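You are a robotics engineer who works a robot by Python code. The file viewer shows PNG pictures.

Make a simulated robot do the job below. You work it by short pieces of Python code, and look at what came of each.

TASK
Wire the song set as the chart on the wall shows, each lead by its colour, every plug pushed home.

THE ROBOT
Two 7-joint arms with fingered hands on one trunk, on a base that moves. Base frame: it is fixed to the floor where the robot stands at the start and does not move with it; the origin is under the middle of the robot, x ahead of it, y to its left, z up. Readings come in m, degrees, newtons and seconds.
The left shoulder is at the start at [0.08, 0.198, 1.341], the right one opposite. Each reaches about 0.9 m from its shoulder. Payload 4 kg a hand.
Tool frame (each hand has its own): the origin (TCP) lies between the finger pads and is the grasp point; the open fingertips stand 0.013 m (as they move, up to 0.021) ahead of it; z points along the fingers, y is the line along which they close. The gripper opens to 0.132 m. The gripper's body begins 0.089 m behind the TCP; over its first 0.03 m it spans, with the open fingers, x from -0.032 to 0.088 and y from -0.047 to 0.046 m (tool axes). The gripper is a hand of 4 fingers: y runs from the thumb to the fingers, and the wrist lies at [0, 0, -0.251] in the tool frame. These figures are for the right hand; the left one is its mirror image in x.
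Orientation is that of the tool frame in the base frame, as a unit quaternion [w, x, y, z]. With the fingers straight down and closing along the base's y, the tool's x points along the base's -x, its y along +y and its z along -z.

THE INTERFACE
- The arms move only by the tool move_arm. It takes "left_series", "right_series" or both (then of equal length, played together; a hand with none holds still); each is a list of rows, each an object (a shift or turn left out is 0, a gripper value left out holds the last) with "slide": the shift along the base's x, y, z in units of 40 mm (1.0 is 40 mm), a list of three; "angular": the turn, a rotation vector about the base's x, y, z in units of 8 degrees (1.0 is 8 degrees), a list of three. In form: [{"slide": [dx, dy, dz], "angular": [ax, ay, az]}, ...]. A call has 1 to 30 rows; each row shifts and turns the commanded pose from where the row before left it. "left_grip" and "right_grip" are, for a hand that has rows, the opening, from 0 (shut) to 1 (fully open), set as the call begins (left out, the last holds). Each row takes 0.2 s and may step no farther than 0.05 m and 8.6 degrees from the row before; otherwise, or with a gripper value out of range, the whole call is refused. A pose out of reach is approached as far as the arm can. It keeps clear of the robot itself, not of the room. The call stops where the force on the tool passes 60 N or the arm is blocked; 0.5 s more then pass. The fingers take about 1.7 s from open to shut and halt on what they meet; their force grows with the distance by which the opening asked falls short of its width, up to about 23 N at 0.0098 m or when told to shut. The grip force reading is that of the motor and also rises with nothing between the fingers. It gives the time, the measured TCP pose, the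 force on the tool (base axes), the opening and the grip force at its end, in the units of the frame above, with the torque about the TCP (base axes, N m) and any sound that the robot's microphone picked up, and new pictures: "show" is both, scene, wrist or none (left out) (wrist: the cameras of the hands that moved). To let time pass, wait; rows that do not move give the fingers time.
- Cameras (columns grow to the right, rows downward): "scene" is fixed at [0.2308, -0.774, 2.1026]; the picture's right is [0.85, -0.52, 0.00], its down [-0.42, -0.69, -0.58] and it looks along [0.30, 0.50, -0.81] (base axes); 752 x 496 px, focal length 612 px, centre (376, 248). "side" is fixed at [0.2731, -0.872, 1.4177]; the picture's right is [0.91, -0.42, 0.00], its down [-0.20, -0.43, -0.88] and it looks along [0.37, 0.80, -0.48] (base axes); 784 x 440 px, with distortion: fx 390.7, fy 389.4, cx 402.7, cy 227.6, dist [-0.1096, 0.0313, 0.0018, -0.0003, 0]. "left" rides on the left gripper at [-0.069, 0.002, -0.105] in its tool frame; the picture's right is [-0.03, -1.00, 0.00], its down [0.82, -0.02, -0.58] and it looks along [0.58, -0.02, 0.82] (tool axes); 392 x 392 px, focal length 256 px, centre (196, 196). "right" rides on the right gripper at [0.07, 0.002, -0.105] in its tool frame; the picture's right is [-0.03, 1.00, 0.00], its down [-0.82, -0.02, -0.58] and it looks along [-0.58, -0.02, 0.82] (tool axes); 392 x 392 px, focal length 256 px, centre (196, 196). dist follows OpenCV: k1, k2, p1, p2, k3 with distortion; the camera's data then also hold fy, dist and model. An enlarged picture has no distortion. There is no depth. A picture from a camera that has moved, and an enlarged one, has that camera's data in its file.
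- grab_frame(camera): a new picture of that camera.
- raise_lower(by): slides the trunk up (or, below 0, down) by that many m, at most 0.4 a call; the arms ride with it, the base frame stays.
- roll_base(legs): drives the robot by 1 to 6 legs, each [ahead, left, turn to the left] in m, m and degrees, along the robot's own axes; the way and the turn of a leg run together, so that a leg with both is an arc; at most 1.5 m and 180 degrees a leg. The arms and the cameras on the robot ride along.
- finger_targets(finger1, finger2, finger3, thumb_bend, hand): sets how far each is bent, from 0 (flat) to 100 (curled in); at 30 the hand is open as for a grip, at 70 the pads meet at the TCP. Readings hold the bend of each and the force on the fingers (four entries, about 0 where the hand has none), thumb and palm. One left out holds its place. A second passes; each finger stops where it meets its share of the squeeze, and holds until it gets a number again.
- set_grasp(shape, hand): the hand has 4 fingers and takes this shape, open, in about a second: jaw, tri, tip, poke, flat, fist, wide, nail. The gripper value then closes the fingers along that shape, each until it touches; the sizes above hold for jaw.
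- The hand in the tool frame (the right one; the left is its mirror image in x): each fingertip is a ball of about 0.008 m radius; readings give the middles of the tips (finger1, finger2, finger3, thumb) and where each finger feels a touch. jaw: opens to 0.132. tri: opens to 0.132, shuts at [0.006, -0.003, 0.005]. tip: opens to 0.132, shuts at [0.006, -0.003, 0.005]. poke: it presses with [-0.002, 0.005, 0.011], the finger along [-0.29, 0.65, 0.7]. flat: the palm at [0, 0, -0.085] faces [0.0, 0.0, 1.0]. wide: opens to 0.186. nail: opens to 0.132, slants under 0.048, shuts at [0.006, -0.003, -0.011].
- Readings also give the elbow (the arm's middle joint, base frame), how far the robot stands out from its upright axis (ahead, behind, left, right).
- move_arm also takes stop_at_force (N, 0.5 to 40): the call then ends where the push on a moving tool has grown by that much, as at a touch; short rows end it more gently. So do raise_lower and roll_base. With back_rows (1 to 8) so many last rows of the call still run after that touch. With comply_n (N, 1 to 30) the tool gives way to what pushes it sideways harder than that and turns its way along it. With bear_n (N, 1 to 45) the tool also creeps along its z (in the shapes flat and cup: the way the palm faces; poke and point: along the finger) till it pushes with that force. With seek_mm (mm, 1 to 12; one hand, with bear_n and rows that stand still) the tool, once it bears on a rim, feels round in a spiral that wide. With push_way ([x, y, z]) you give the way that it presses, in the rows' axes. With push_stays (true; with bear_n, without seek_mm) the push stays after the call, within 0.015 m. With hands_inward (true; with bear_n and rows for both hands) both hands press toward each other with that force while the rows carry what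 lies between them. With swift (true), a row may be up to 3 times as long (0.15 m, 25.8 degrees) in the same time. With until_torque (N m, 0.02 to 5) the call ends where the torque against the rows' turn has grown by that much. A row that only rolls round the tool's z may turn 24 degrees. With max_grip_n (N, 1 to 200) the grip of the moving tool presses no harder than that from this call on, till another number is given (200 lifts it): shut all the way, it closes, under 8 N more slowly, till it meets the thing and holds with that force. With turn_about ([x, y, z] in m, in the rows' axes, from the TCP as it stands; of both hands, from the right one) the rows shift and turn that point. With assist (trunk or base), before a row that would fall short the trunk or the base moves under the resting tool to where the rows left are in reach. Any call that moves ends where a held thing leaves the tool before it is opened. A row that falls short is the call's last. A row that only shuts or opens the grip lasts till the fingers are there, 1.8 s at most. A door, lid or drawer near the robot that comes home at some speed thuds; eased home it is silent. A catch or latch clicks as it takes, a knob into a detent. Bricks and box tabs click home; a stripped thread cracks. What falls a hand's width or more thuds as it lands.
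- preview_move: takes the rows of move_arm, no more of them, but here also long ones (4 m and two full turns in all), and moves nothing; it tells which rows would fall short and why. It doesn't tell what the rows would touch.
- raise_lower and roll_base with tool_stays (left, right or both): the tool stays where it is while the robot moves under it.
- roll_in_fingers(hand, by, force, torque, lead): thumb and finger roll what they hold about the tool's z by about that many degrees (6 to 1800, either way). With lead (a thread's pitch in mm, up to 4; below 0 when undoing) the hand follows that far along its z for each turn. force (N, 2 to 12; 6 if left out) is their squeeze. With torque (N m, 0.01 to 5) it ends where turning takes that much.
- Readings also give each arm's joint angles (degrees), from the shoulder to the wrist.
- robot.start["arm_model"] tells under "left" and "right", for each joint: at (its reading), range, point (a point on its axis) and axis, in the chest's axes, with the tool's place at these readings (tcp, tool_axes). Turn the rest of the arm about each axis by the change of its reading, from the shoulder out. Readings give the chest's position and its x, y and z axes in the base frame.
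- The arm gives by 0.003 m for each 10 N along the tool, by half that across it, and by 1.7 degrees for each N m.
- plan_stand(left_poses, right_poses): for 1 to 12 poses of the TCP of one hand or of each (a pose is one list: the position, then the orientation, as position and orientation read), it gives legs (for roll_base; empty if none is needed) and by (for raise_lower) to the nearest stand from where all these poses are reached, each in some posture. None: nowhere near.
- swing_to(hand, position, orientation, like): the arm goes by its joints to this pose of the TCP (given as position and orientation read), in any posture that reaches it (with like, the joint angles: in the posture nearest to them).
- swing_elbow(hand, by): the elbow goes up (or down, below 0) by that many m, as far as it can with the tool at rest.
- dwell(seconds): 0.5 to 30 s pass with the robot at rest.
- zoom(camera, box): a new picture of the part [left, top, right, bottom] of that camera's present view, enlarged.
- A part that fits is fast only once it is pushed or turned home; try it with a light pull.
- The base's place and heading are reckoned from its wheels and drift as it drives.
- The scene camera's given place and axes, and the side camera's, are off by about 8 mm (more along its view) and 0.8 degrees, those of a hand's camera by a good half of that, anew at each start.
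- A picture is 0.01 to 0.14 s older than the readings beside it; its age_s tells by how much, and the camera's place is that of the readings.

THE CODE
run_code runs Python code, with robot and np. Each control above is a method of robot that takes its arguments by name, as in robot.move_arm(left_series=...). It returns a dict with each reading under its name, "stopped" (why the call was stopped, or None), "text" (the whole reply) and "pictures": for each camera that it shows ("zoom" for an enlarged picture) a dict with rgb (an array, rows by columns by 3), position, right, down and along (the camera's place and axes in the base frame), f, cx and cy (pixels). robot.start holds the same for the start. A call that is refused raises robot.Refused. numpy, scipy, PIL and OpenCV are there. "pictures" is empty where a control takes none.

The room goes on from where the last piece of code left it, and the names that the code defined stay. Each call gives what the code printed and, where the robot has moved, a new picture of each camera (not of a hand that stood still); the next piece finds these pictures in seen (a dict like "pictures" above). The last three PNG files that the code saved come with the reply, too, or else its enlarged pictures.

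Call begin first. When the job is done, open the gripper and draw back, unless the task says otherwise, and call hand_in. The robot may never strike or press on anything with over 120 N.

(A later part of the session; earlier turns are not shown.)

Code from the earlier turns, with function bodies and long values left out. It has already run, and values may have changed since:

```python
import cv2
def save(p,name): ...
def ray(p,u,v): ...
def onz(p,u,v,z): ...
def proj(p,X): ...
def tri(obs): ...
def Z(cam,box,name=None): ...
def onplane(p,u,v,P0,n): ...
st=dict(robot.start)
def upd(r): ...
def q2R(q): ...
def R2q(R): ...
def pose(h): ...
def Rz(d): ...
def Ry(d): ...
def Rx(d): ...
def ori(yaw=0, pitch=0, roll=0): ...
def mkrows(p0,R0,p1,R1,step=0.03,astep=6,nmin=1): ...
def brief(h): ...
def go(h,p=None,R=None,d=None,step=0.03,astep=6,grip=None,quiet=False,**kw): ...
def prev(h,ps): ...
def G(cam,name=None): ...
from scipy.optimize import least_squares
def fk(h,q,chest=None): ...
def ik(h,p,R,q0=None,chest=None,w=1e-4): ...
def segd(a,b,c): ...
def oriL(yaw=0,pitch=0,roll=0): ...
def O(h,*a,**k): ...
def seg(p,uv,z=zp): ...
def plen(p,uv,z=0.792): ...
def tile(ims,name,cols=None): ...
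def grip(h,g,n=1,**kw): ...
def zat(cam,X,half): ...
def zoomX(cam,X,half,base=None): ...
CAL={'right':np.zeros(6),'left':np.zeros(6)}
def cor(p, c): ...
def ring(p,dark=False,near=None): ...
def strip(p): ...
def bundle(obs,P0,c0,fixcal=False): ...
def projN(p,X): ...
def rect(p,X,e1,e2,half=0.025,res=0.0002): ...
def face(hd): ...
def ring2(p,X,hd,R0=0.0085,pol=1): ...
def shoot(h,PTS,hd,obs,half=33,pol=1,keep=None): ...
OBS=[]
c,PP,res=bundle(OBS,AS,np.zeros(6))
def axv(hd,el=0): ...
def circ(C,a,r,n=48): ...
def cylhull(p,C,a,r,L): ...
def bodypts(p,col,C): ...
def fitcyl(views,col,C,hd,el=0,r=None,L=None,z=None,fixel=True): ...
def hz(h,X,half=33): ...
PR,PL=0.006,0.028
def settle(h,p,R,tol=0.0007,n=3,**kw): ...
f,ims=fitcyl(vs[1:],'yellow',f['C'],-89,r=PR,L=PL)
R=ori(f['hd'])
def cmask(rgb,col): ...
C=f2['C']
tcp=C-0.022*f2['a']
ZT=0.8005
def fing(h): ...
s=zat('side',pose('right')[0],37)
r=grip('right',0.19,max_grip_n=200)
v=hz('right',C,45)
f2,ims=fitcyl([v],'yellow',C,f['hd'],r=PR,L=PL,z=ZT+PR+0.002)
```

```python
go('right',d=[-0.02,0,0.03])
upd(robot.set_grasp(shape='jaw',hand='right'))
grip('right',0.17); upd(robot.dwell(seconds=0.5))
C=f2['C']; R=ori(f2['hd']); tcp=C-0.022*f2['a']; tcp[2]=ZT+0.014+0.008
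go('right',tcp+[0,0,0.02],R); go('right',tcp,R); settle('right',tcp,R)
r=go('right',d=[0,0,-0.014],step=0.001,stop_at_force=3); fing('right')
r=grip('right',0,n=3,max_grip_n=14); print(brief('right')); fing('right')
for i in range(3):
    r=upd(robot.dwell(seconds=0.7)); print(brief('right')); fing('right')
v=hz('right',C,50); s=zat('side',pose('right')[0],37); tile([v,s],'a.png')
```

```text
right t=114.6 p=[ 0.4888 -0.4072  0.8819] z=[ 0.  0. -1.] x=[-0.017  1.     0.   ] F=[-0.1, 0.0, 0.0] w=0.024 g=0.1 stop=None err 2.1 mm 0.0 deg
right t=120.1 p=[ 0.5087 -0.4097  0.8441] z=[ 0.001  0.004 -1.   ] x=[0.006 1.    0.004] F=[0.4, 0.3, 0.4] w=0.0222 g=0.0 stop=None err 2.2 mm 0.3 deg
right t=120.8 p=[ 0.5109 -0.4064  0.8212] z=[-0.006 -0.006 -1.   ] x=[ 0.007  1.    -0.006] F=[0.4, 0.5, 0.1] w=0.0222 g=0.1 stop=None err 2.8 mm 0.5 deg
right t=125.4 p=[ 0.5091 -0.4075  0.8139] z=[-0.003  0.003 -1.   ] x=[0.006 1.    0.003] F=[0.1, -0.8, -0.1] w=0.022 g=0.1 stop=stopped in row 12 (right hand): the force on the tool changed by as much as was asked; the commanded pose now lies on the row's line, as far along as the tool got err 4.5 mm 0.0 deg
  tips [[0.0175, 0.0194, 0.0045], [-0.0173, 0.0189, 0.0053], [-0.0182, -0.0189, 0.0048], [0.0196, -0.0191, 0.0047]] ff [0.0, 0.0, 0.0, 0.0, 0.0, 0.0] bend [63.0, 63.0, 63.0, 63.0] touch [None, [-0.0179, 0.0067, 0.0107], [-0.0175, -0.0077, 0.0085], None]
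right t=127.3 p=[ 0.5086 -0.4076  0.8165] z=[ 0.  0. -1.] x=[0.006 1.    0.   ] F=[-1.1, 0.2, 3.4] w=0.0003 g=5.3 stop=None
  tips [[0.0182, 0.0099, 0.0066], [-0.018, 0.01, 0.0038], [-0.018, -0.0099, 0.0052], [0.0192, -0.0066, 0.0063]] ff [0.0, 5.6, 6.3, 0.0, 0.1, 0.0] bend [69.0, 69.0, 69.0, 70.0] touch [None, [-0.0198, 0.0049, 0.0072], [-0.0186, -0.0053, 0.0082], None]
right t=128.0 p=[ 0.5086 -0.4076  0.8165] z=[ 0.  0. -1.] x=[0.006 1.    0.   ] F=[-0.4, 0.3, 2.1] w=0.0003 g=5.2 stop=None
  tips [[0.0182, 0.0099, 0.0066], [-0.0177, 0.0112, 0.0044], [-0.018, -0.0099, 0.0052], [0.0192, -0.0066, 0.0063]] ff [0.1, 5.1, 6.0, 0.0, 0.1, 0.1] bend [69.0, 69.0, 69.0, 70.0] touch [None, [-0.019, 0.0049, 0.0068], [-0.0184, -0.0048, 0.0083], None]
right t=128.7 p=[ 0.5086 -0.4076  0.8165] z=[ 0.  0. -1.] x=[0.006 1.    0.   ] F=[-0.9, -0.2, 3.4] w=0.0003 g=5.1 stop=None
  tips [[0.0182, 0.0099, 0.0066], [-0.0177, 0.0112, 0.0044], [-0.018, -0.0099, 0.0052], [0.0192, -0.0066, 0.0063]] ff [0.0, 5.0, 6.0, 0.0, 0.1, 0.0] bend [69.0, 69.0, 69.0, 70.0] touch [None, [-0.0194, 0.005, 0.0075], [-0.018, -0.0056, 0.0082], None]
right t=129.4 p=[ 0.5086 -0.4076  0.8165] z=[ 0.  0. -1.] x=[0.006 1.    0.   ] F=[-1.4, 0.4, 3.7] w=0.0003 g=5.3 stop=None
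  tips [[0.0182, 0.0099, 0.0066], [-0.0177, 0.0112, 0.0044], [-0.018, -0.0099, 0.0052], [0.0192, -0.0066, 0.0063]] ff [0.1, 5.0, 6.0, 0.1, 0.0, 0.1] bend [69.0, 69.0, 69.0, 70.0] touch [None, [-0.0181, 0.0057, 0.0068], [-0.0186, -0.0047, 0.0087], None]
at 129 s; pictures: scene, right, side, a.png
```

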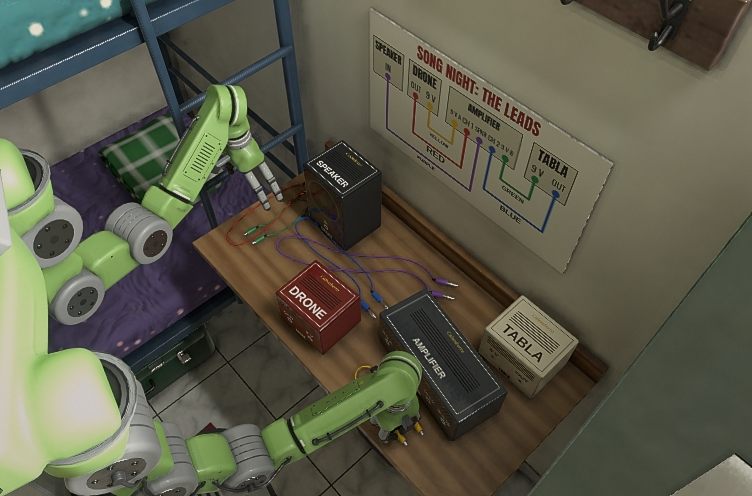

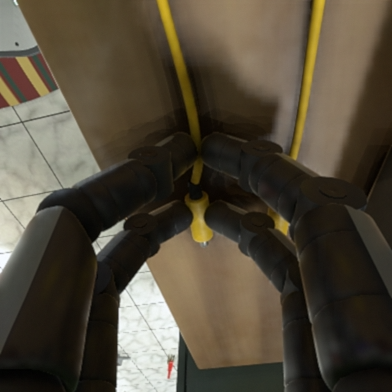

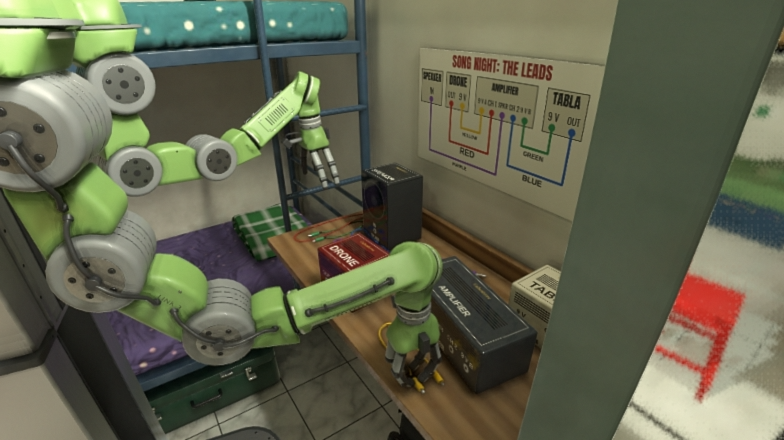

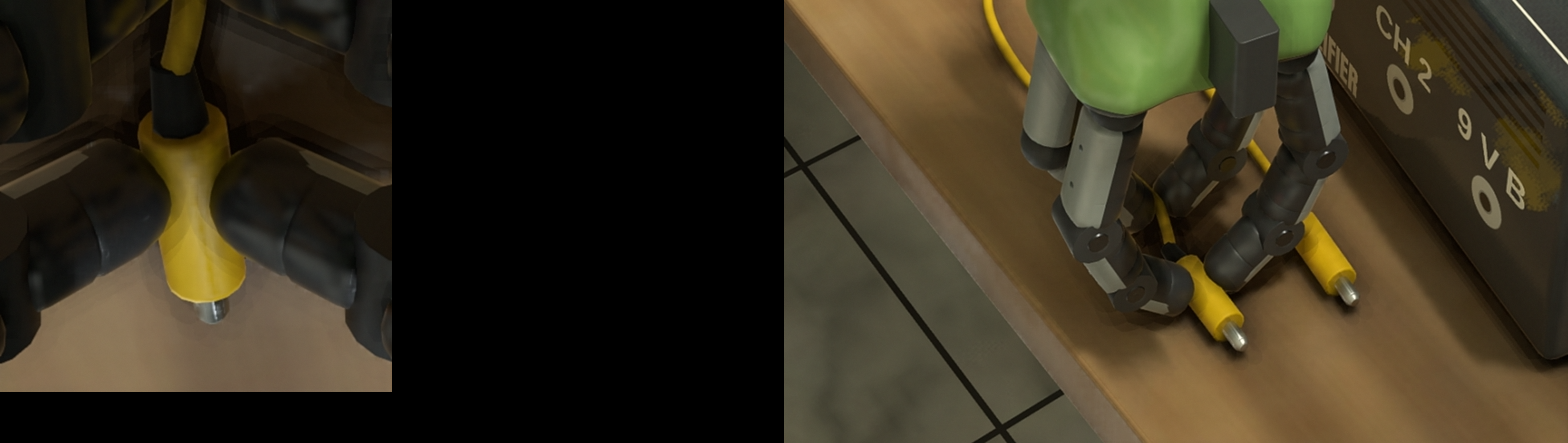

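```python
grip('right',0.15,n=2); print(brief('right')); fing('right')
r=grip('right',0.15,n=5,bear_n=4); print(brief('right')); fing('right')
r=grip('right',0,n=10,bear_n=4,max_grip_n=14); print(brief('right')); fing('right')
r=upd(robot.dwell(seconds=0.7)); print(brief('right')); fing('right')
go('right',d=[0,0,0.02],step=0.004); fing('right')
v=hz('right',pose('right')[0]+0.02*f2['a']+[0,0,-0.007],50); s=zat('side',pose('right')[0],37); tile([v,s],'a.png')
```

```text
right t=130.8 p=[ 0.5081 -0.4084  0.8147] z=[-0.003  0.003 -1.   ] x=[0.006 1.    0.003] F=[0.9, 0.5, -0.5] w=0.0203 g=0.2 stop=None
  tips [[0.0174, 0.0179, 0.0053], [-0.0174, 0.0178, 0.0048], [-0.018, -0.0187, 0.005], [0.0189, -0.0183, 0.0046]] ff [0.1, 0.3, 0.0, 0.0, 0.0, 0.1] bend [64.0, 64.0, 64.0, 64.0] touch [None, [-0.0181, 0.0057, 0.0068], [-0.0186, -0.0047, 0.0087], None]
right t=132.3 p=[ 0.5108 -0.407   0.8147] z=[ 0.001  0.001 -1.   ] x=[0.007 1.    0.001] F=[0.3, -0.5, 3.9] w=0.0192 g=0.0 stop=None
  tips [[0.0172, 0.018, 0.0049], [-0.0171, 0.0174, 0.0044], [-0.018, -0.0187, 0.005], [0.0189, -0.0183, 0.0046]] ff [1.4, 1.5, 1.8, 0.1, 0.0, 0.0] bend [64.0, 64.0, 64.0, 64.0] touch [[0.0184, 0.0165, 0.0148], [-0.0194, 0.0167, 0.0147], [-0.0183, -0.0178, 0.0146], None]
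right t=135.2 p=[ 0.5105 -0.4068  0.8149] z=[-0.001  0.004 -1.   ] x=[0.008 1.    0.004] F=[-0.4, 0.1, 2.9] w=0.0002 g=14.2 stop=None
  tips [[0.0169, 0.0083, 0.0059], [-0.0176, 0.01, 0.0048], [-0.0181, -0.0109, 0.0046], [0.0187, -0.0077, 0.0057]] ff [0.1, 12.6, 13.2, 0.1, 1.3, 0.0] bend [70.0, 69.0, 68.0, 70.0] touch [None, [-0.0179, 0.0051, 0.0075], [-0.0184, -0.0062, 0.0075], [0.0154, -0.0091, 0.0152]]
right t=135.8 p=[ 0.5105 -0.4068  0.8149] z=[-0.001  0.004 -1.   ] x=[0.008 1.    0.004] F=[-0.7, 0.7, 3.5] w=0.0002 g=14.0 stop=None
  tips [[0.0169, 0.0083, 0.0059], [-0.0176, 0.01, 0.0048], [-0.0181, -0.0109, 0.0046], [0.0187, -0.0077, 0.0057]] ff [0.0, 12.5, 13.2, 0.1, 1.4, 0.0] bend [70.0, 69.0, 68.0, 70.0] touch [None, [-0.0193, 0.005, 0.0076], [-0.0175, -0.0059, 0.0059], [0.0153, -0.0091, 0.0148]]
right t=137.3 p=[ 0.5061 -0.4063  0.833 ] z=[-0.001  0.004 -1.   ] x=[0.008 1.    0.004] F=[-1.1, -0.2, 0.4] w=0.0002 g=14.7 stop=None err 4.8 mm 0.0 deg
  tips [[0.0169, 0.0083, 0.0059], [-0.0181, 0.0091, 0.0056], [-0.0181, -0.0109, 0.0046], [0.0187, -0.0077, 0.0057]] ff [0.0, 11.9, 12.2, 0.1, 0.0, 0.1] bend [70.0, 69.0, 68.0, 70.0] touch [None, [-0.0188, 0.0048, 0.0073], [-0.0179, -0.0063, 0.0069], None]
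at 138 s; pictures: scene, right, side, a.png
```

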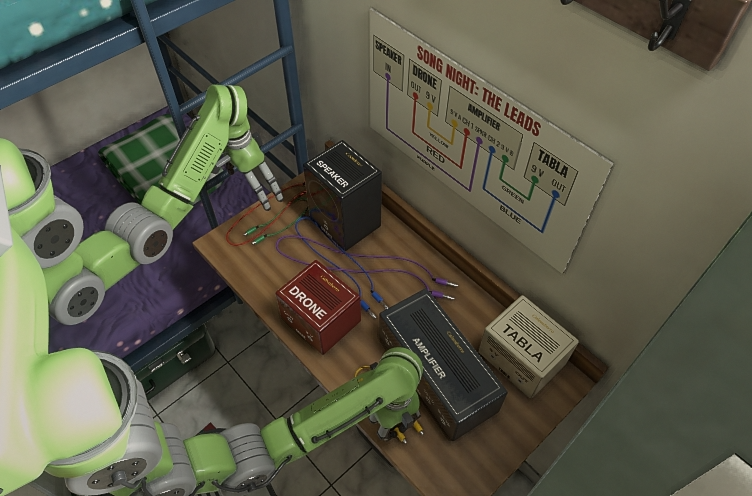

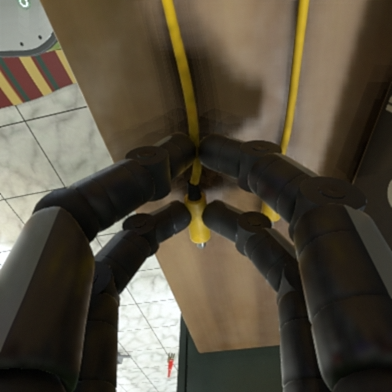

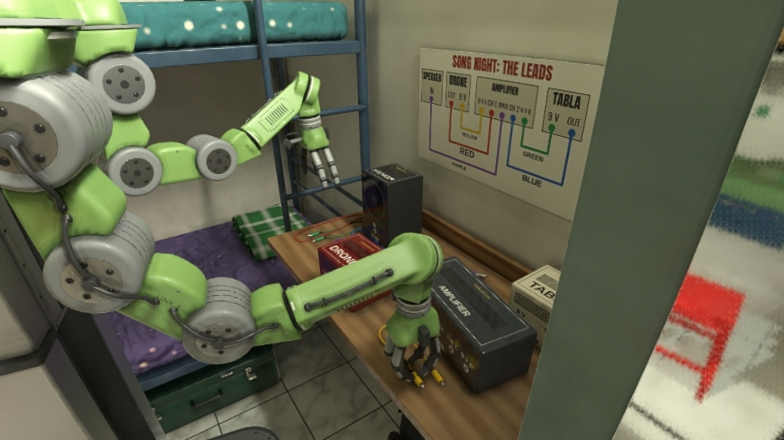

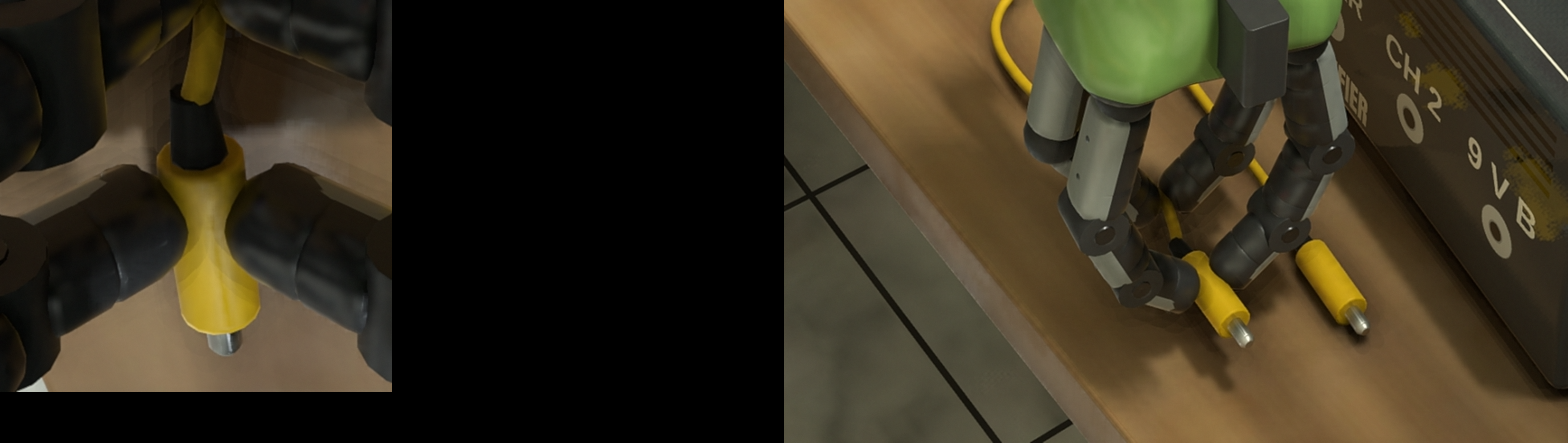

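```python
AK=['9VA','CH1','SPKR','CH2','9VB']
def ampsock(x,y,z,hd): 
    n,e1,_=face(hd); return {k:np.array([x,y,z])+e1*0.055*(i-2) for i,k in enumerate(AK)}
def calib_amp(obs,c0,x0,zfix=None):
    def f(x):
        P=ampsock(x[6],x[7],x[8] if zfix is None else zfix,x[9]*100); res=[]
        for k,p,u,v in obs:
            q=cor(p,x[:6]); res+=list((proj(q,P[k])-[u,v])/p['f']*np.linalg.norm(P[k]-q['position'])*1000)
        return np.r_[res,x[:3]/0.008*0.5,x[3:6]/0.004*0.5]
    s=least_squares(f,np.r_[c0,x0],x_scale=0.01); return s
for zf in [None,0.8405]:
    s=calib_amp(OBS,c,[0.596,-0.35,0.842,-0.005],zf); print(np.degrees(s.x[:3]),s.x[3:6],s.x[6:],s.fun[:-6].std())
CAL['right']=s.x[:6].copy(); AMP=[s.x[6],s.x[7],0.8405,s.x[9]*100]; AS=ampsock(*AMP)
def tocam(h,p):
    # picture expressed in the tool frame
    P,R=pose(h); q=dict(p); q['position']=R.T@(p['position']-P)
    for k in('right','down','along'): q[k]=R.T@p[k]
    return q
SX={'right':-1,'left':1}
def inhand(h,col,zp=0.0086,sx=None,show=True,r=0.0059):
    sx=sx or SX[h]
    P,R=pose(h); v=tocam(h,hz(h,P+R@[sx*0.024,0,0.008],40))
    C0=np.array([sx*0.022,0,zp]); 
    m=cmask(v['rgb'],col); m=cv2.morphologyEx(m,cv2.MORPH_OPEN,np.ones((3,3),np.uint8))
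    roi=np.zeros_like(m); uv,_=cylhull(v,C0+[sx*0.001,0,0],np.array([sx,0,0.]),0.012,0.04); cv2.fillPoly(roi,[uv.astype(np.int32)],1); m*=roi
    n,lab,stt,cen=cv2.connectedComponentsWithStats(m); i=1+np.argmax(stt[1:,4])
    cs,_=cv2.findContours((lab==i).astype(np.uint8),cv2.RETR_EXTERNAL,cv2.CHAIN_APPROX_NONE); cc=max(cs,key=len); hull=cv2.convexHull(cc)
    pts=cc[:,0,:].astype(float); d=np.array([cv2.pointPolygonTest(hull,(float(x),float(y)),True) for x,y in pts]); pts=pts[d<1.6]+0.5
    def un(x):
        a=np.array([sx,x[3],x[4]]); return x[:3],a/np.linalg.norm(a)
    def f(x):
        C_,a=un(x); _,eq=cylhull(v,C_,a,r,PL); e=((pts@eq[:,:2].T+eq[:,2]).max(1)+0.5)*np.linalg.norm(C_-v['position'])/v['f']*1000
        zz=C_[2]+a[2]/a[0]*(sx*0.018-C_[0])
        return np.r_[e,[(zz-zp)/0.001*0.05]*12]
    x=np.r_[C0,0,0]; sc=[1e-3]*3+[.03,.03]
    x=least_squares(f,x,x_scale=sc,loss='soft_l1',f_scale=0.5).x
    s=least_squares(f,x,x_scale=sc,loss='cauchy',f_scale=0.15); C_,a=un(s.x)
    im=np.clip(np.asarray(v['rgb']).astype(float)*1.5,0,255).astype(np.uint8).copy(); uv,_=cylhull(v,C_,a,r,PL)
    cv2.polylines(im,[np.round(uv-.5).astype(np.int32)],True,(0,255,255),1)
    pin=0.009 if col in('yellow','green') else 0.028
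    uv,_=cylhull(v,C_+a*(PL/2+pin/2),a,0.0028,pin); cv2.polylines(im,[np.round(uv-.5).astype(np.int32)],True,(255,255,255),1)
    for x_,y_ in pts: im[int(y_),int(x_)]=(255,0,255)
    print('in hand C',C_,'a',a,'yaw/pitch deg',np.degrees(a[1:]).round(1),'med',np.median(np.abs(s.fun)).round(3))
    return C_,a,im
Ch,ah,im=inhand('right','yellow')
upd(robot.dwell(seconds=4)); fing('right')
Ch,ah,im2=inhand('right','yellow')
tile([im,im2],'a.png')
```

```text
[ 0.4561 -0.9681  0.1059] [0.002  0.0013 0.0026] [ 0.5964 -0.3508  0.8424 -0.0098] 0.520461694110897
[ 0.3145 -0.6976  0.0309] [ 0.001  -0.0009  0.0034] [ 0.596  -0.3508  0.842  -0.0087] 0.5859655431492689
in hand C [-0.0129  0.0021 -0.0067] a [-0.9471  0.0408  0.3184] yaw/pitch deg [ 2.3 18.2] med 0.075
  tips [[0.0169, 0.0083, 0.0059], [-0.0181, 0.0055, 0.0035], [-0.0182, -0.0065, 0.0031], [0.0187, -0.0077, 0.0057]] ff [0.1, 0.0, 0.0, 0.0, 0.0, 0.0] bend [70.0, 72.0, 71.0, 70.0] touch [None, [-0.0188, 0.0048, 0.0073], [-0.0179, -0.0063, 0.0069], None]
in hand C [-0.0062  0.0024  0.0018] a [-0.6124 -0.0257  0.7901] yaw/pitch deg [-1.5 45.3] med 0.198
at 143 s; pictures: scene, side, a.png
```

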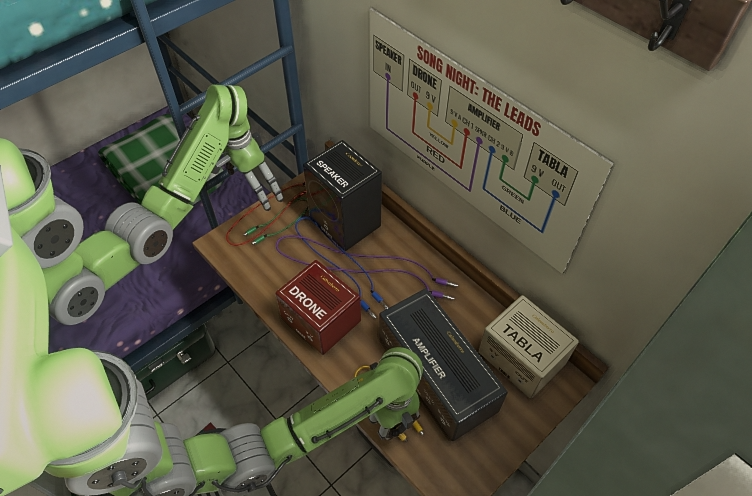

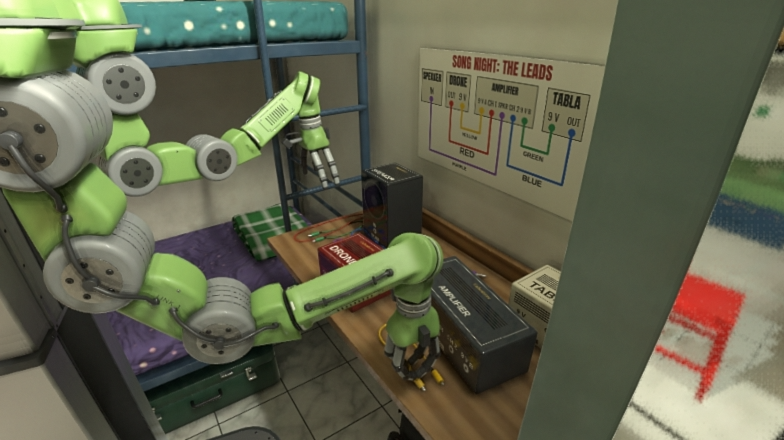

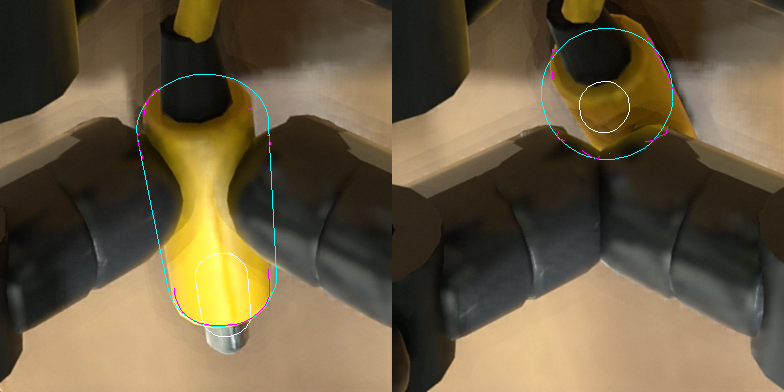

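```python
ZP=ZT+0.006
def findplug(h,col,C,hd,half=42,name=None,z=None):
    v=hz(h,np.array(C),half); f,ims=fitcyl([v],col,np.array(C),hd,r=0.0059,L=PL,z=ZP if z is None else z)
    print(col,'C',f['C'],'hd',round(f['hd'],1),'rms',round(f['rms'],3))
    if name: tile(ims,name)
    return f
go('right',d=[0,0,-0.008],step=0.004); grip('right',0.2,max_grip_n=200); go('right',d=[0,0,0.025],step=0.01)
f=findplug('right','yellow',C,-85,name='a.png')
```

```text
right t=143.9 p=[ 0.5092 -0.4056  0.826 ] z=[-0.003  0.003 -1.   ] x=[0.008 1.    0.003] F=[-0.4, 0.1, 0.4] w=0.0002 g=5.0 stop=None err 3.6 mm 0.0 deg
right t=145.9 p=[ 0.5071 -0.406   0.8489] z=[-0.001  0.004 -1.   ] x=[0.008 1.    0.004] F=[-1.4, 0.1, -0.2] w=0.0262 g=0.1 stop=None err 3.2 mm 0.1 deg
yellow C [ 0.5107 -0.4304  0.8065] hd -79.9 rms 0.059
at 146 s; pictures: scene, right, side, a.png
```

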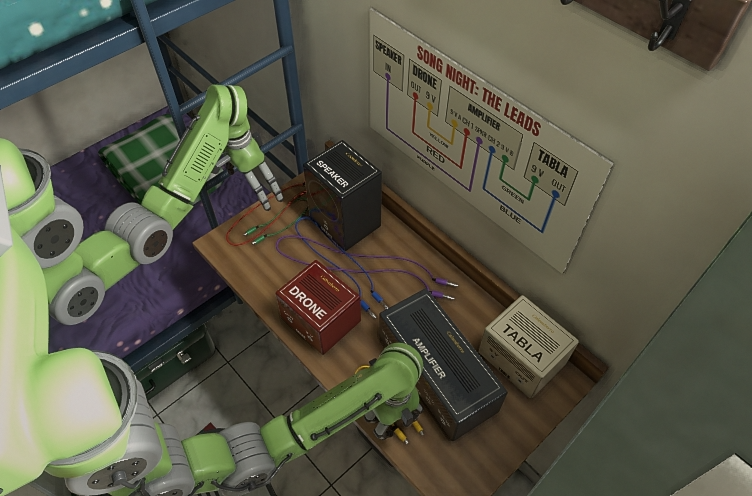

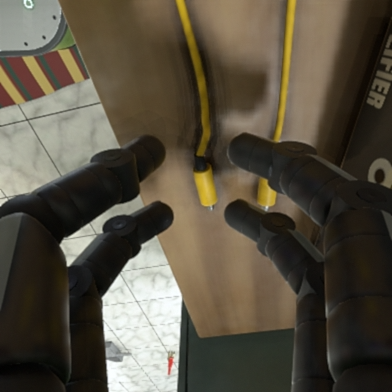

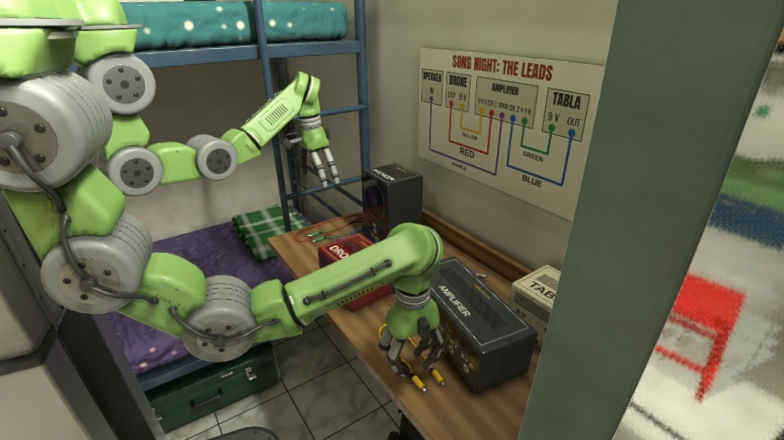

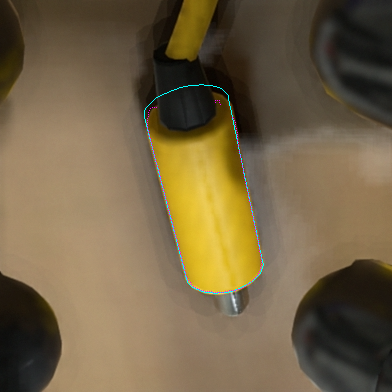

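```python
def pinchpose(h,C,hd,back=0.004,rear=False):
    # tcp so that the front (or rear) pair is 'back' behind the body centre
    a=axv(hd); return np.array(C)-(0.018+back)*a
def down_on(h,C,hd,shape,op,back=0.004,R=None,hover=0.03):
    R=O(h,hd) if R is None else R
    tipz={'jaw':0.014,'tip':0.014,'nail':-0.002}[shape]
    tcp=pinchpose(h,C,hd,back); tcp[2]=ZT+tipz+0.016
    go(h,tcp+[0,0,hover-0.016],R,quiet=True,grip=op); settle(h,tcp,R)
    tcp[2]-=0.010; go(h,tcp,R,quiet=True,step=0.004,stop_at_force=4); 
    if not st['stopped']: settle(h,tcp,R,n=1,stop_at_force=4)
    r=grip(h,op,n=3,bear_n=3); print(brief(h)); fing(h); return r
down_on('right',f['C'],f['hd'],'jaw',0.17)
grip('right',0,n=8,bear_n=3,max_grip_n=8); print(brief('right')); fing('right')
p,R=pose('right')
go('right',p+[-0.012,0.075,0.0025],ori(-75),step=0.012); fing('right')
grip('right',0.2,max_grip_n=200); go('right',d=[0,0,0.05],step=0.015)
f=findplug('right','yellow',f['C']+[-0.012,0.075,0],-75,name='a.png')
```

```text
right t=151.4 p=[ 0.5072 -0.4081  0.8154] z=[ 0.005  0.003 -1.   ] x=[-0.173  0.985  0.002] F=[0.2, 0.0, -0.1] w=0.0232 g=0.1 stop=None
  tips [[0.018, 0.0196, 0.004], [-0.0174, 0.0187, 0.0068], [-0.0179, -0.0191, 0.0043], [0.0183, -0.0189, 0.005]] ff [0.1, 0.0, 0.0, 0.0, 0.0, 0.0] bend [63.0, 63.0, 63.0, 63.0] touch [None, [-0.0188, 0.0048, 0.0073], [-0.0179, -0.0063, 0.0069], None]
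right t=154.4 p=[ 0.5075 -0.4082  0.8151] z=[ 0.007 -0.001 -1.   ] x=[-0.173  0.985 -0.002] F=[-0.9, 0.5, 3.8] w=0.0 g=4.8 stop=None
  tips [[0.0179, 0.0075, 0.0054], [-0.0181, 0.0092, 0.0053], [-0.0174, -0.0126, 0.0051], [0.0179, -0.0077, 0.006]] ff [0.1, 7.5, 7.0, 0.0, 0.1, 0.1] bend [69.0, 69.0, 68.0, 70.0] touch [None, [-0.0186, 0.0041, 0.0072], [-0.0179, -0.0059, 0.0064], None]
right t=156.2 p=[ 0.4945 -0.3329  0.8198] z=[ 0.001 -0.006 -1.   ] x=[-0.251  0.968 -0.006] F=[1.1, -1.0, 2.5] w=0.0 g=5.5 stop=None err 2.4 mm 0.6 deg
  tips [[0.0182, 0.0074, 0.0065], [-0.0183, 0.008, 0.0053], [-0.0181, -0.0089, 0.0055], [0.0175, -0.0079, 0.0068]] ff [0.1, 4.0, 4.2, 0.1, 0.0, 0.1] bend [69.0, 70.0, 69.0, 70.0] touch [None, [-0.0189, 0.0038, 0.0092], [-0.0176, -0.005, 0.0096], None]
right t=158.4 p=[ 0.4941 -0.3329  0.8699] z=[ 0.002 -0.001 -1.   ] x=[-0.251  0.968 -0.002] F=[0.7, -0.4, -1.4] w=0.0264 g=0.0 stop=None err 1.8 mm 0.2 deg
yellow C [ 0.4961 -0.3598  0.8065] hd -77.9 rms 0.086
at 158 s; pictures: scene, right, side, a.png
```

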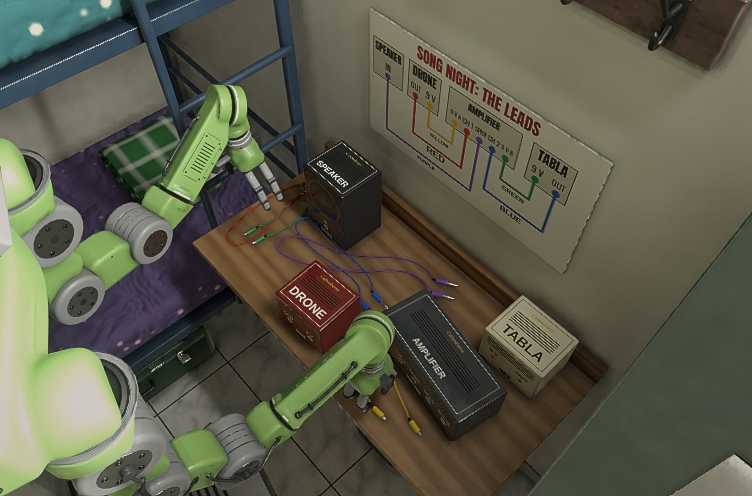

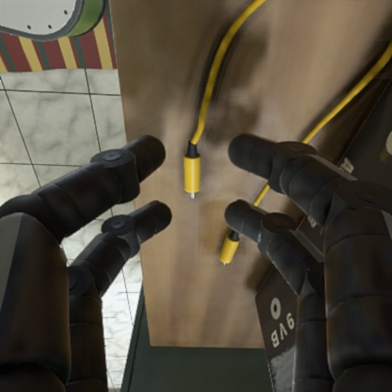

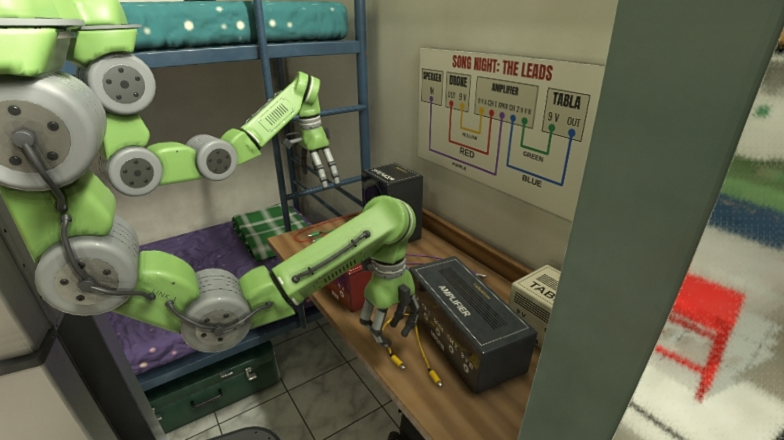

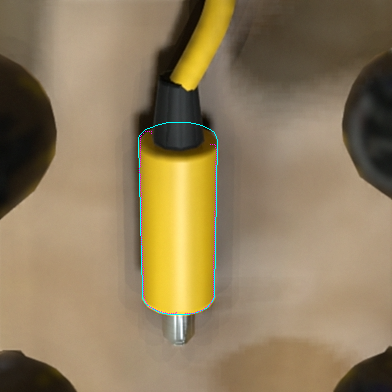

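```python
upd(robot.set_grasp(shape='nail',hand='right')); grip('right',0.18); upd(robot.dwell(seconds=0.5))
down_on('right',f['C'],f['hd'],'nail',0.18,hover=0.04)
grip('right',0.18,n=4,bear_n=3); print(brief('right')); fing('right')
grip('right',0,n=10,bear_n=3,max_grip_n=5); print(brief('right')); fing('right')
v0=hz('right',f['C'],45)
go('right',d=[0,0,0.016],step=0.004); fing('right')
upd(robot.dwell(seconds=3)); print(brief('right')); fing('right')
P,R=pose('right'); v=hz('right',P+R@[-0.022,0,-0.009],45); s=zat('side',P,37); tile([v0,v],'a.png'); save(s,'b.png')
```

```text
right t=167.7 p=[ 0.4913 -0.3383  0.8006] z=[ 0.002 -0.004 -1.   ] x=[-0.214  0.977 -0.004] F=[0.1, 0.2, 0.4] w=0.0236 g=0.1 stop=None
  tips [[0.018, 0.0194, -0.0109], [-0.0181, 0.0192, -0.0105], [-0.0177, -0.0197, -0.0106], [0.0181, -0.0197, -0.0113]] ff [0.0, 0.0, 0.0, 0.0, 0.0, 0.0] bend [68.0, 69.0, 68.0, 52.0] touch [None, [-0.0189, 0.0038, 0.0092], [-0.0176, -0.005, 0.0096], None]
right t=168.8 p=[ 0.4928 -0.3377  0.7964] z=[ 0.    -0.003 -1.   ] x=[-0.214  0.977 -0.003] F=[0.0, -0.3, 1.2] w=0.0237 g=0.0 stop=None
  tips [[0.018, 0.0194, -0.0109], [-0.0181, 0.0192, -0.0105], [-0.0177, -0.0197, -0.0106], [0.0181, -0.0197, -0.0113]] ff [0.2, 0.5, 0.4, 0.0, 0.0, 0.0] bend [68.0, 69.0, 68.0, 52.0] touch [None, [-0.0172, 0.0169, -0.0026], [-0.0172, -0.0173, -0.003], None]
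right t=172.0 p=[ 0.4925 -0.3374  0.7963] z=[ 0.002 -0.004 -1.   ] x=[-0.214  0.977 -0.004] F=[0.8, 0.3, 2.5] w=0.0039 g=5.6 stop=None
  tips [[0.018, 0.0059, -0.0112], [-0.0174, 0.0113, -0.0106], [-0.0176, -0.0119, -0.0112], [0.0181, -0.0089, -0.0105]] ff [2.3, 4.0, 4.2, 0.1, 0.0, 0.0] bend [75.0, 73.0, 73.0, 60.0] touch [[0.0176, 0.0066, -0.0026], [-0.019, 0.0053, -0.0104], [-0.0182, -0.0071, -0.01], None]
right t=173.4 p=[ 0.4902 -0.3385  0.8118] z=[ 0.002 -0.004 -1.   ] x=[-0.214  0.977 -0.004] F=[-0.3, -0.2, 0.6] w=0.0036 g=5.2 stop=None err 2.6 mm 0.0 deg
  tips [[0.018, 0.0059, -0.0112], [-0.0174, 0.0113, -0.0106], [-0.0176, -0.0119, -0.0112], [0.0181, -0.0089, -0.0105]] ff [0.0, 3.8, 3.9, 0.1, 0.1, 0.1] bend [75.0, 73.0, 73.0, 60.0] touch [None, [-0.0195, 0.0049, -0.0103], [-0.0178, -0.0053, -0.0103], None]
right t=176.4 p=[ 0.4903 -0.3386  0.8116] z=[ 0.002 -0.004 -1.   ] x=[-0.214  0.977 -0.004] F=[1.0, -0.4, -0.5] w=0.0036 g=5.4 stop=None
  tips [[0.018, 0.0059, -0.0112], [-0.0174, 0.0113, -0.0106], [-0.0176, -0.0119, -0.0112], [0.0181, -0.0089, -0.0105]] ff [0.0, 3.7, 3.8, 0.1, 0.1, 0.0] bend [75.0, 73.0, 73.0, 60.0] touch [None, [-0.0185, 0.005, -0.01], [-0.0175, -0.0061, -0.0089], None]
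at 176 s; pictures: scene, right, side, a.png, b.png
```

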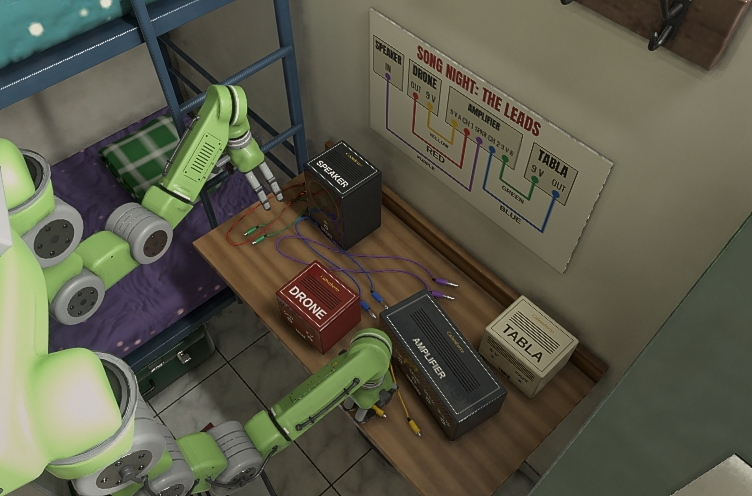

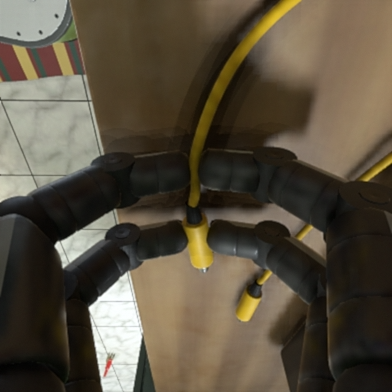

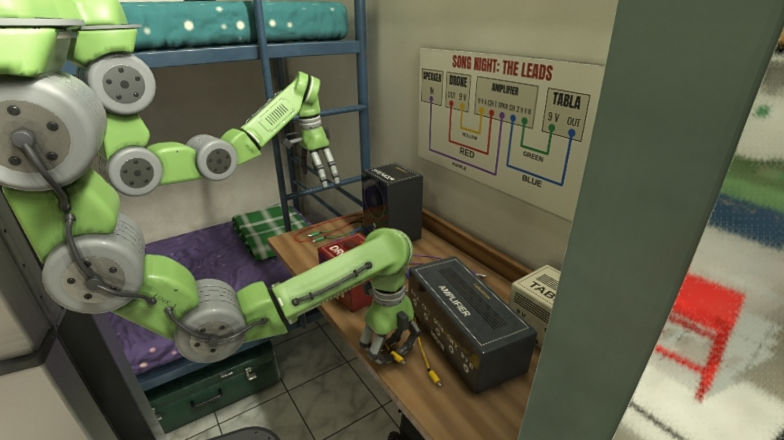

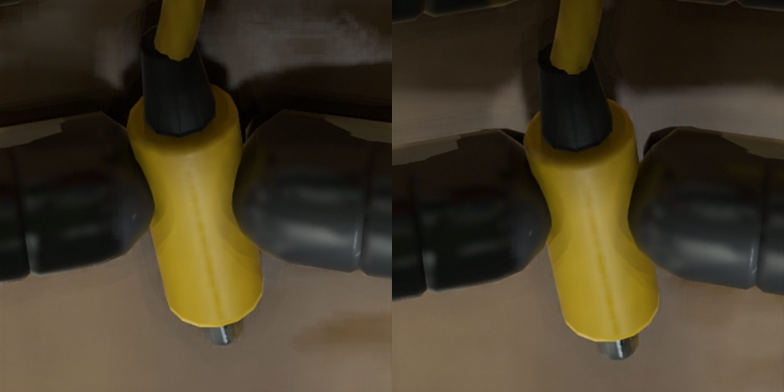

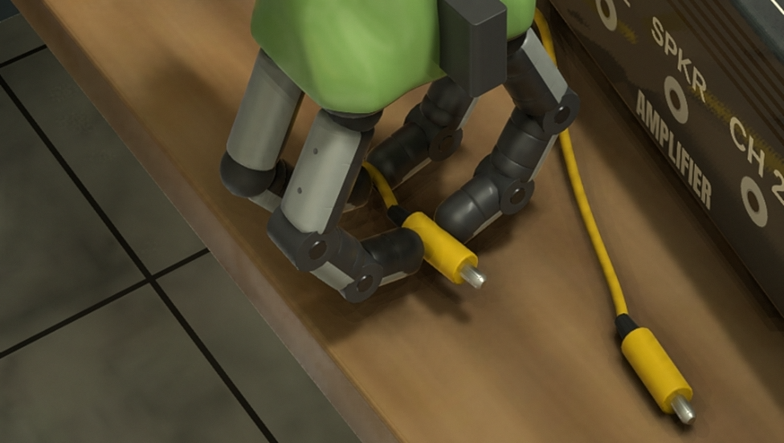

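```python
PIN={'yellow':0.009,'green':0.009,'red':0.028,'blue':0.028,'purple':0.028}
def inhand(h,col,zp=-0.0102,sx=None,r=0.0059,xp=None,pitch0=0.0,wp=0.02,v=None):
    sx=sx or SX[h]; xp=sx*0.018 if xp is None else xp
    P,R=pose(h); v=tocam(h,hz(h,P+R@[xp+sx*0.012,0,zp],48)) if v is None else v
    C0=np.array([xp+sx*0.004,0,zp])
    m=cmask(v['rgb'],col); m=cv2.morphologyEx(m,cv2.MORPH_OPEN,np.ones((3,3),np.uint8))
    roi=np.zeros_like(m); uv,_=cylhull(v,C0+[sx*0.002,0,0],np.array([sx,0,0.]),0.012,0.036); cv2.fillPoly(roi,[uv.astype(np.int32)],1); m*=roi
    n,lab,stt,cen=cv2.connectedComponentsWithStats(m); i=1+np.argmax(stt[1:,4])
    cs,_=cv2.findContours((lab==i).astype(np.uint8),cv2.RETR_EXTERNAL,cv2.CHAIN_APPROX_NONE); cc=max(cs,key=len); hull=cv2.convexHull(cc)
    pts=cc[:,0,:].astype(float); d=np.array([cv2.pointPolygonTest(hull,(float(x),float(y)),True) for x,y in pts]); pts=pts[d<1.6]+0.5
    def un(x):
        a=np.array([sx,x[2],x[3]]); a/=np.linalg.norm(a); return np.array([xp,x[0],zp])+a*x[1],a
    def f(x):
        C_,a=un(x); _,eq=cylhull(v,C_,a,r,PL); e=((pts@eq[:,:2].T+eq[:,2]).max(1)+0.5)*np.linalg.norm(C_-v['position'])/v['f']*1000
        return np.r_[e,[(x[3]-pitch0)/0.05*wp]*12]
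    x=np.r_[0,0.004,0,pitch0]; sc=[1e-3]*2+[.03,.03]
    x=least_squares(f,x,x_scale=sc,loss='soft_l1',f_scale=0.3).x
    s=least_squares(f,x,x_scale=sc,loss='cauchy',f_scale=0.15); C_,a=un(s.x)
    im=np.clip(np.asarray(v['rgb']).astype(float)*1.6,0,255).astype(np.uint8).copy(); drawplug(im,v,C_,a,col)
    for x_,y_ in pts: im[int(y_),int(x_)]=(255,0,255)
    print('in hand C',C_,'s',round(s.x[1],4),'yaw/pitch deg',np.degrees(a[1:]).round(1),'med',np.median(np.abs(s.fun)).round(3))
    return C_,a,im
def drawplug(im,v,C_,a,col,r=0.0059):
    uv,_=cylhull(v,C_,a,r,PL); cv2.polylines(im,[np.round(uv-.5).astype(np.int32)],True,(0,255,255),1)
    pin=PIN[col]; uv,_=cylhull(v,C_+a*(PL/2+pin/2),a,0.0027,pin); cv2.polylines(im,[np.round(uv-.5).astype(np.int32)],True,(255,255,255),1)
Ch,ah,im=inhand('right','yellow')
grip('right',0,n=5,max_grip_n=14); upd(robot.dwell(seconds=2)); print(brief('right')); fing('right')
Ch,ah,im2=inhand('right','yellow')
upd(robot.dwell(seconds=5)); fing('right')
Ch,ah,im3=inhand('right','yellow')
tile([im,im2,im3],'a.png')
P,R=pose('right'); s=zat('side',P,37); ims=np.asarray(s['rgb']).copy(); drawplug(ims,s,P+R@Ch,R@ah,'yellow'); tile([ims],'b.png')
```

```text
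in hand C [-0.0254  0.0005 -0.0098] s 0.0074 yaw/pitch deg [6.3 2.9] med 0.055
right t=179.4 p=[ 0.4903 -0.3386  0.8116] z=[ 0.002 -0.004 -1.   ] x=[-0.214  0.977 -0.004] F=[0.6, -0.3, -1.8] w=0.0035 g=14.0 stop=None
  tips [[0.0177, 0.006, -0.0111], [-0.0187, 0.01, -0.0118], [-0.0176, -0.0119, -0.0112], [0.0185, -0.0087, -0.0117]] ff [0.0, 10.7, 11.0, 0.0, 0.0, 0.0] bend [76.0, 74.0, 73.0, 87.0] touch [None, [-0.0186, 0.0053, -0.0109], [-0.0178, -0.0061, -0.0109], None]
in hand C [-0.0254  0.0002 -0.0099] s 0.0074 yaw/pitch deg [5.2 2.2] med 0.053
  tips [[0.0177, 0.006, -0.0111], [-0.0187, 0.01, -0.0118], [-0.0176, -0.0119, -0.0112], [0.0185, -0.0087, -0.0117]] ff [0.0, 10.7, 11.0, 0.0, 0.0, 0.0] bend [76.0, 74.0, 73.0, 87.0] touch [None, [-0.0188, 0.0055, -0.0105], [-0.0181, -0.0062, -0.0111], None]
in hand C [-0.0254  0.0002 -0.0099] s 0.0074 yaw/pitch deg [5.2 2.1] med 0.055
at 184 s; pictures: scene, side, a.png, b.png
```

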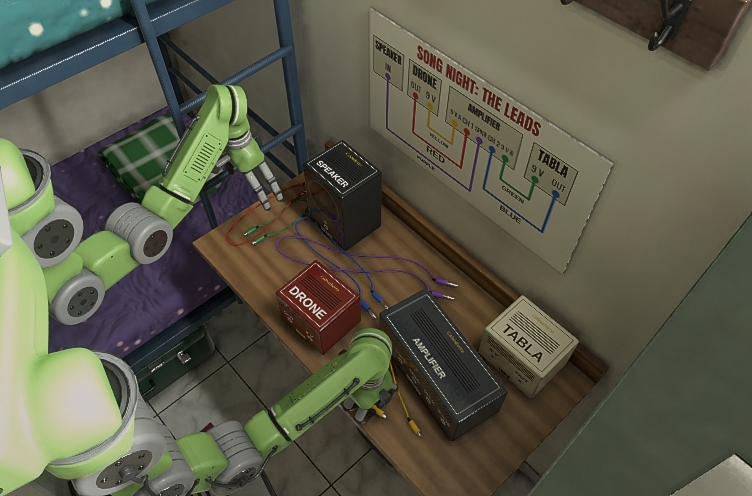

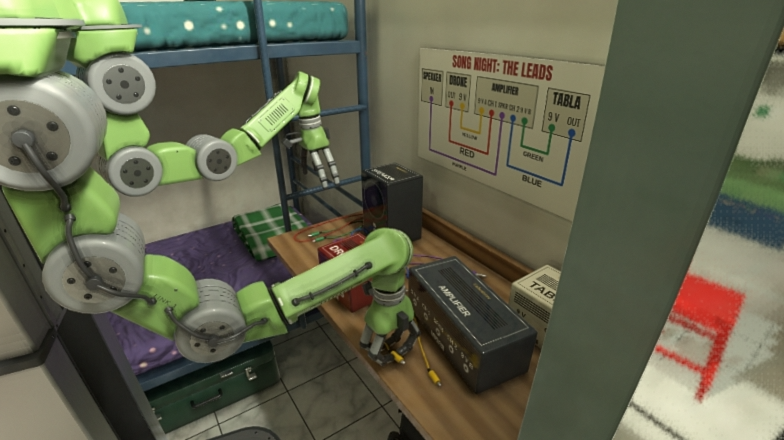

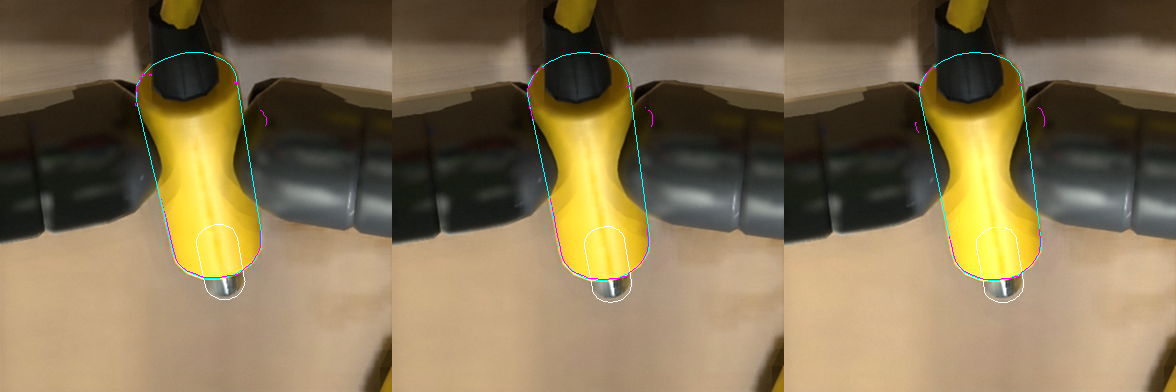

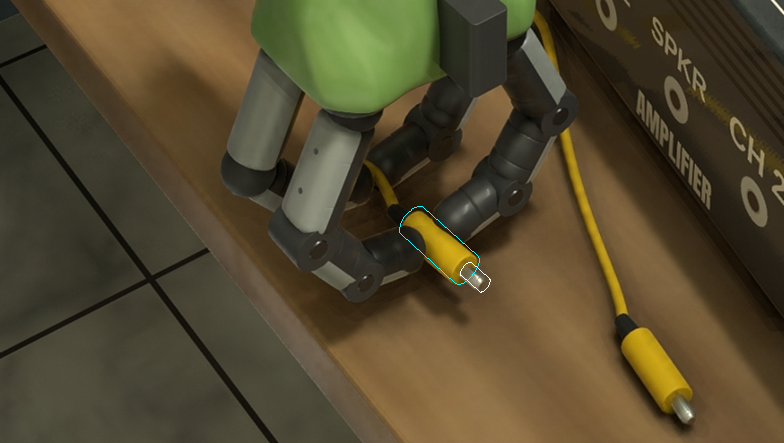

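```python
sT=tocam('right',s)
for uv in [(490,91),(440,70),(490,15)]: print(onplane(sT,*uv,[0,0,0],[0,1,0]))
way=[([0.48,-0.30,0.85],ori(-60)),([0.40,-0.18,0.86],ori(-30,5)),([0.37,-0.12,0.86],ori(-20,5))]
rr=prev('right',way)
if 'every row' in rr['text']:
    for p,R in way: go('right',p,R,step=0.015,astep=4)
fing('right')
```

```text
[-0.0543  0.     -0.102 ]
[-0.0276  0.     -0.0911]
[-0.0543  0.     -0.1332]
every row is in reach
right fingertips at the last pose, as now bent (base frame): [[0.355, -0.107, 0.87], [0.39, -0.116, 0.874], [0.383, -0.137, 0.873], [0.35, -0.12, 0.871]]
right t=185.8 p=[ 0.4809 -0.3003  0.8503] z=[ 0.001 -0.003 -1.   ] x=[-0.492  0.87  -0.003] F=[-0.5, -0.3, -0.1] w=0.0035 g=13.8 stop=None err 1.0 mm 0.5 deg
right t=188.3 p=[ 0.3976 -0.1823  0.8602] z=[ 0.074 -0.032 -0.997] x=[-0.863  0.499 -0.08 ] F=[-2.2, -7.3, 0.7] w=0.0032 g=14.9 stop=None err 3.3 mm 0.7 deg
right t=189.8 p=[ 0.3725 -0.1175  0.8588] z=[ 0.084 -0.031 -0.996] x=[-0.936  0.34  -0.089] F=[-3.6, -6.7, -0.6] w=0.0032 g=13.8 stop=None err 3.7 mm 0.1 deg
  tips [[0.0181, 0.0062, -0.0121], [-0.0183, 0.009, -0.0103], [-0.0176, -0.0119, -0.0112], [0.0185, -0.0087, -0.0117]] ff [0.0, 21.1, 13.5, 0.0, 0.0, 0.0] bend [76.0, 74.0, 73.0, 87.0] touch [None, [-0.0194, 0.0039, -0.0079], [-0.0177, -0.0077, -0.009], None]
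at 190 s; pictures: scene, right, side
```

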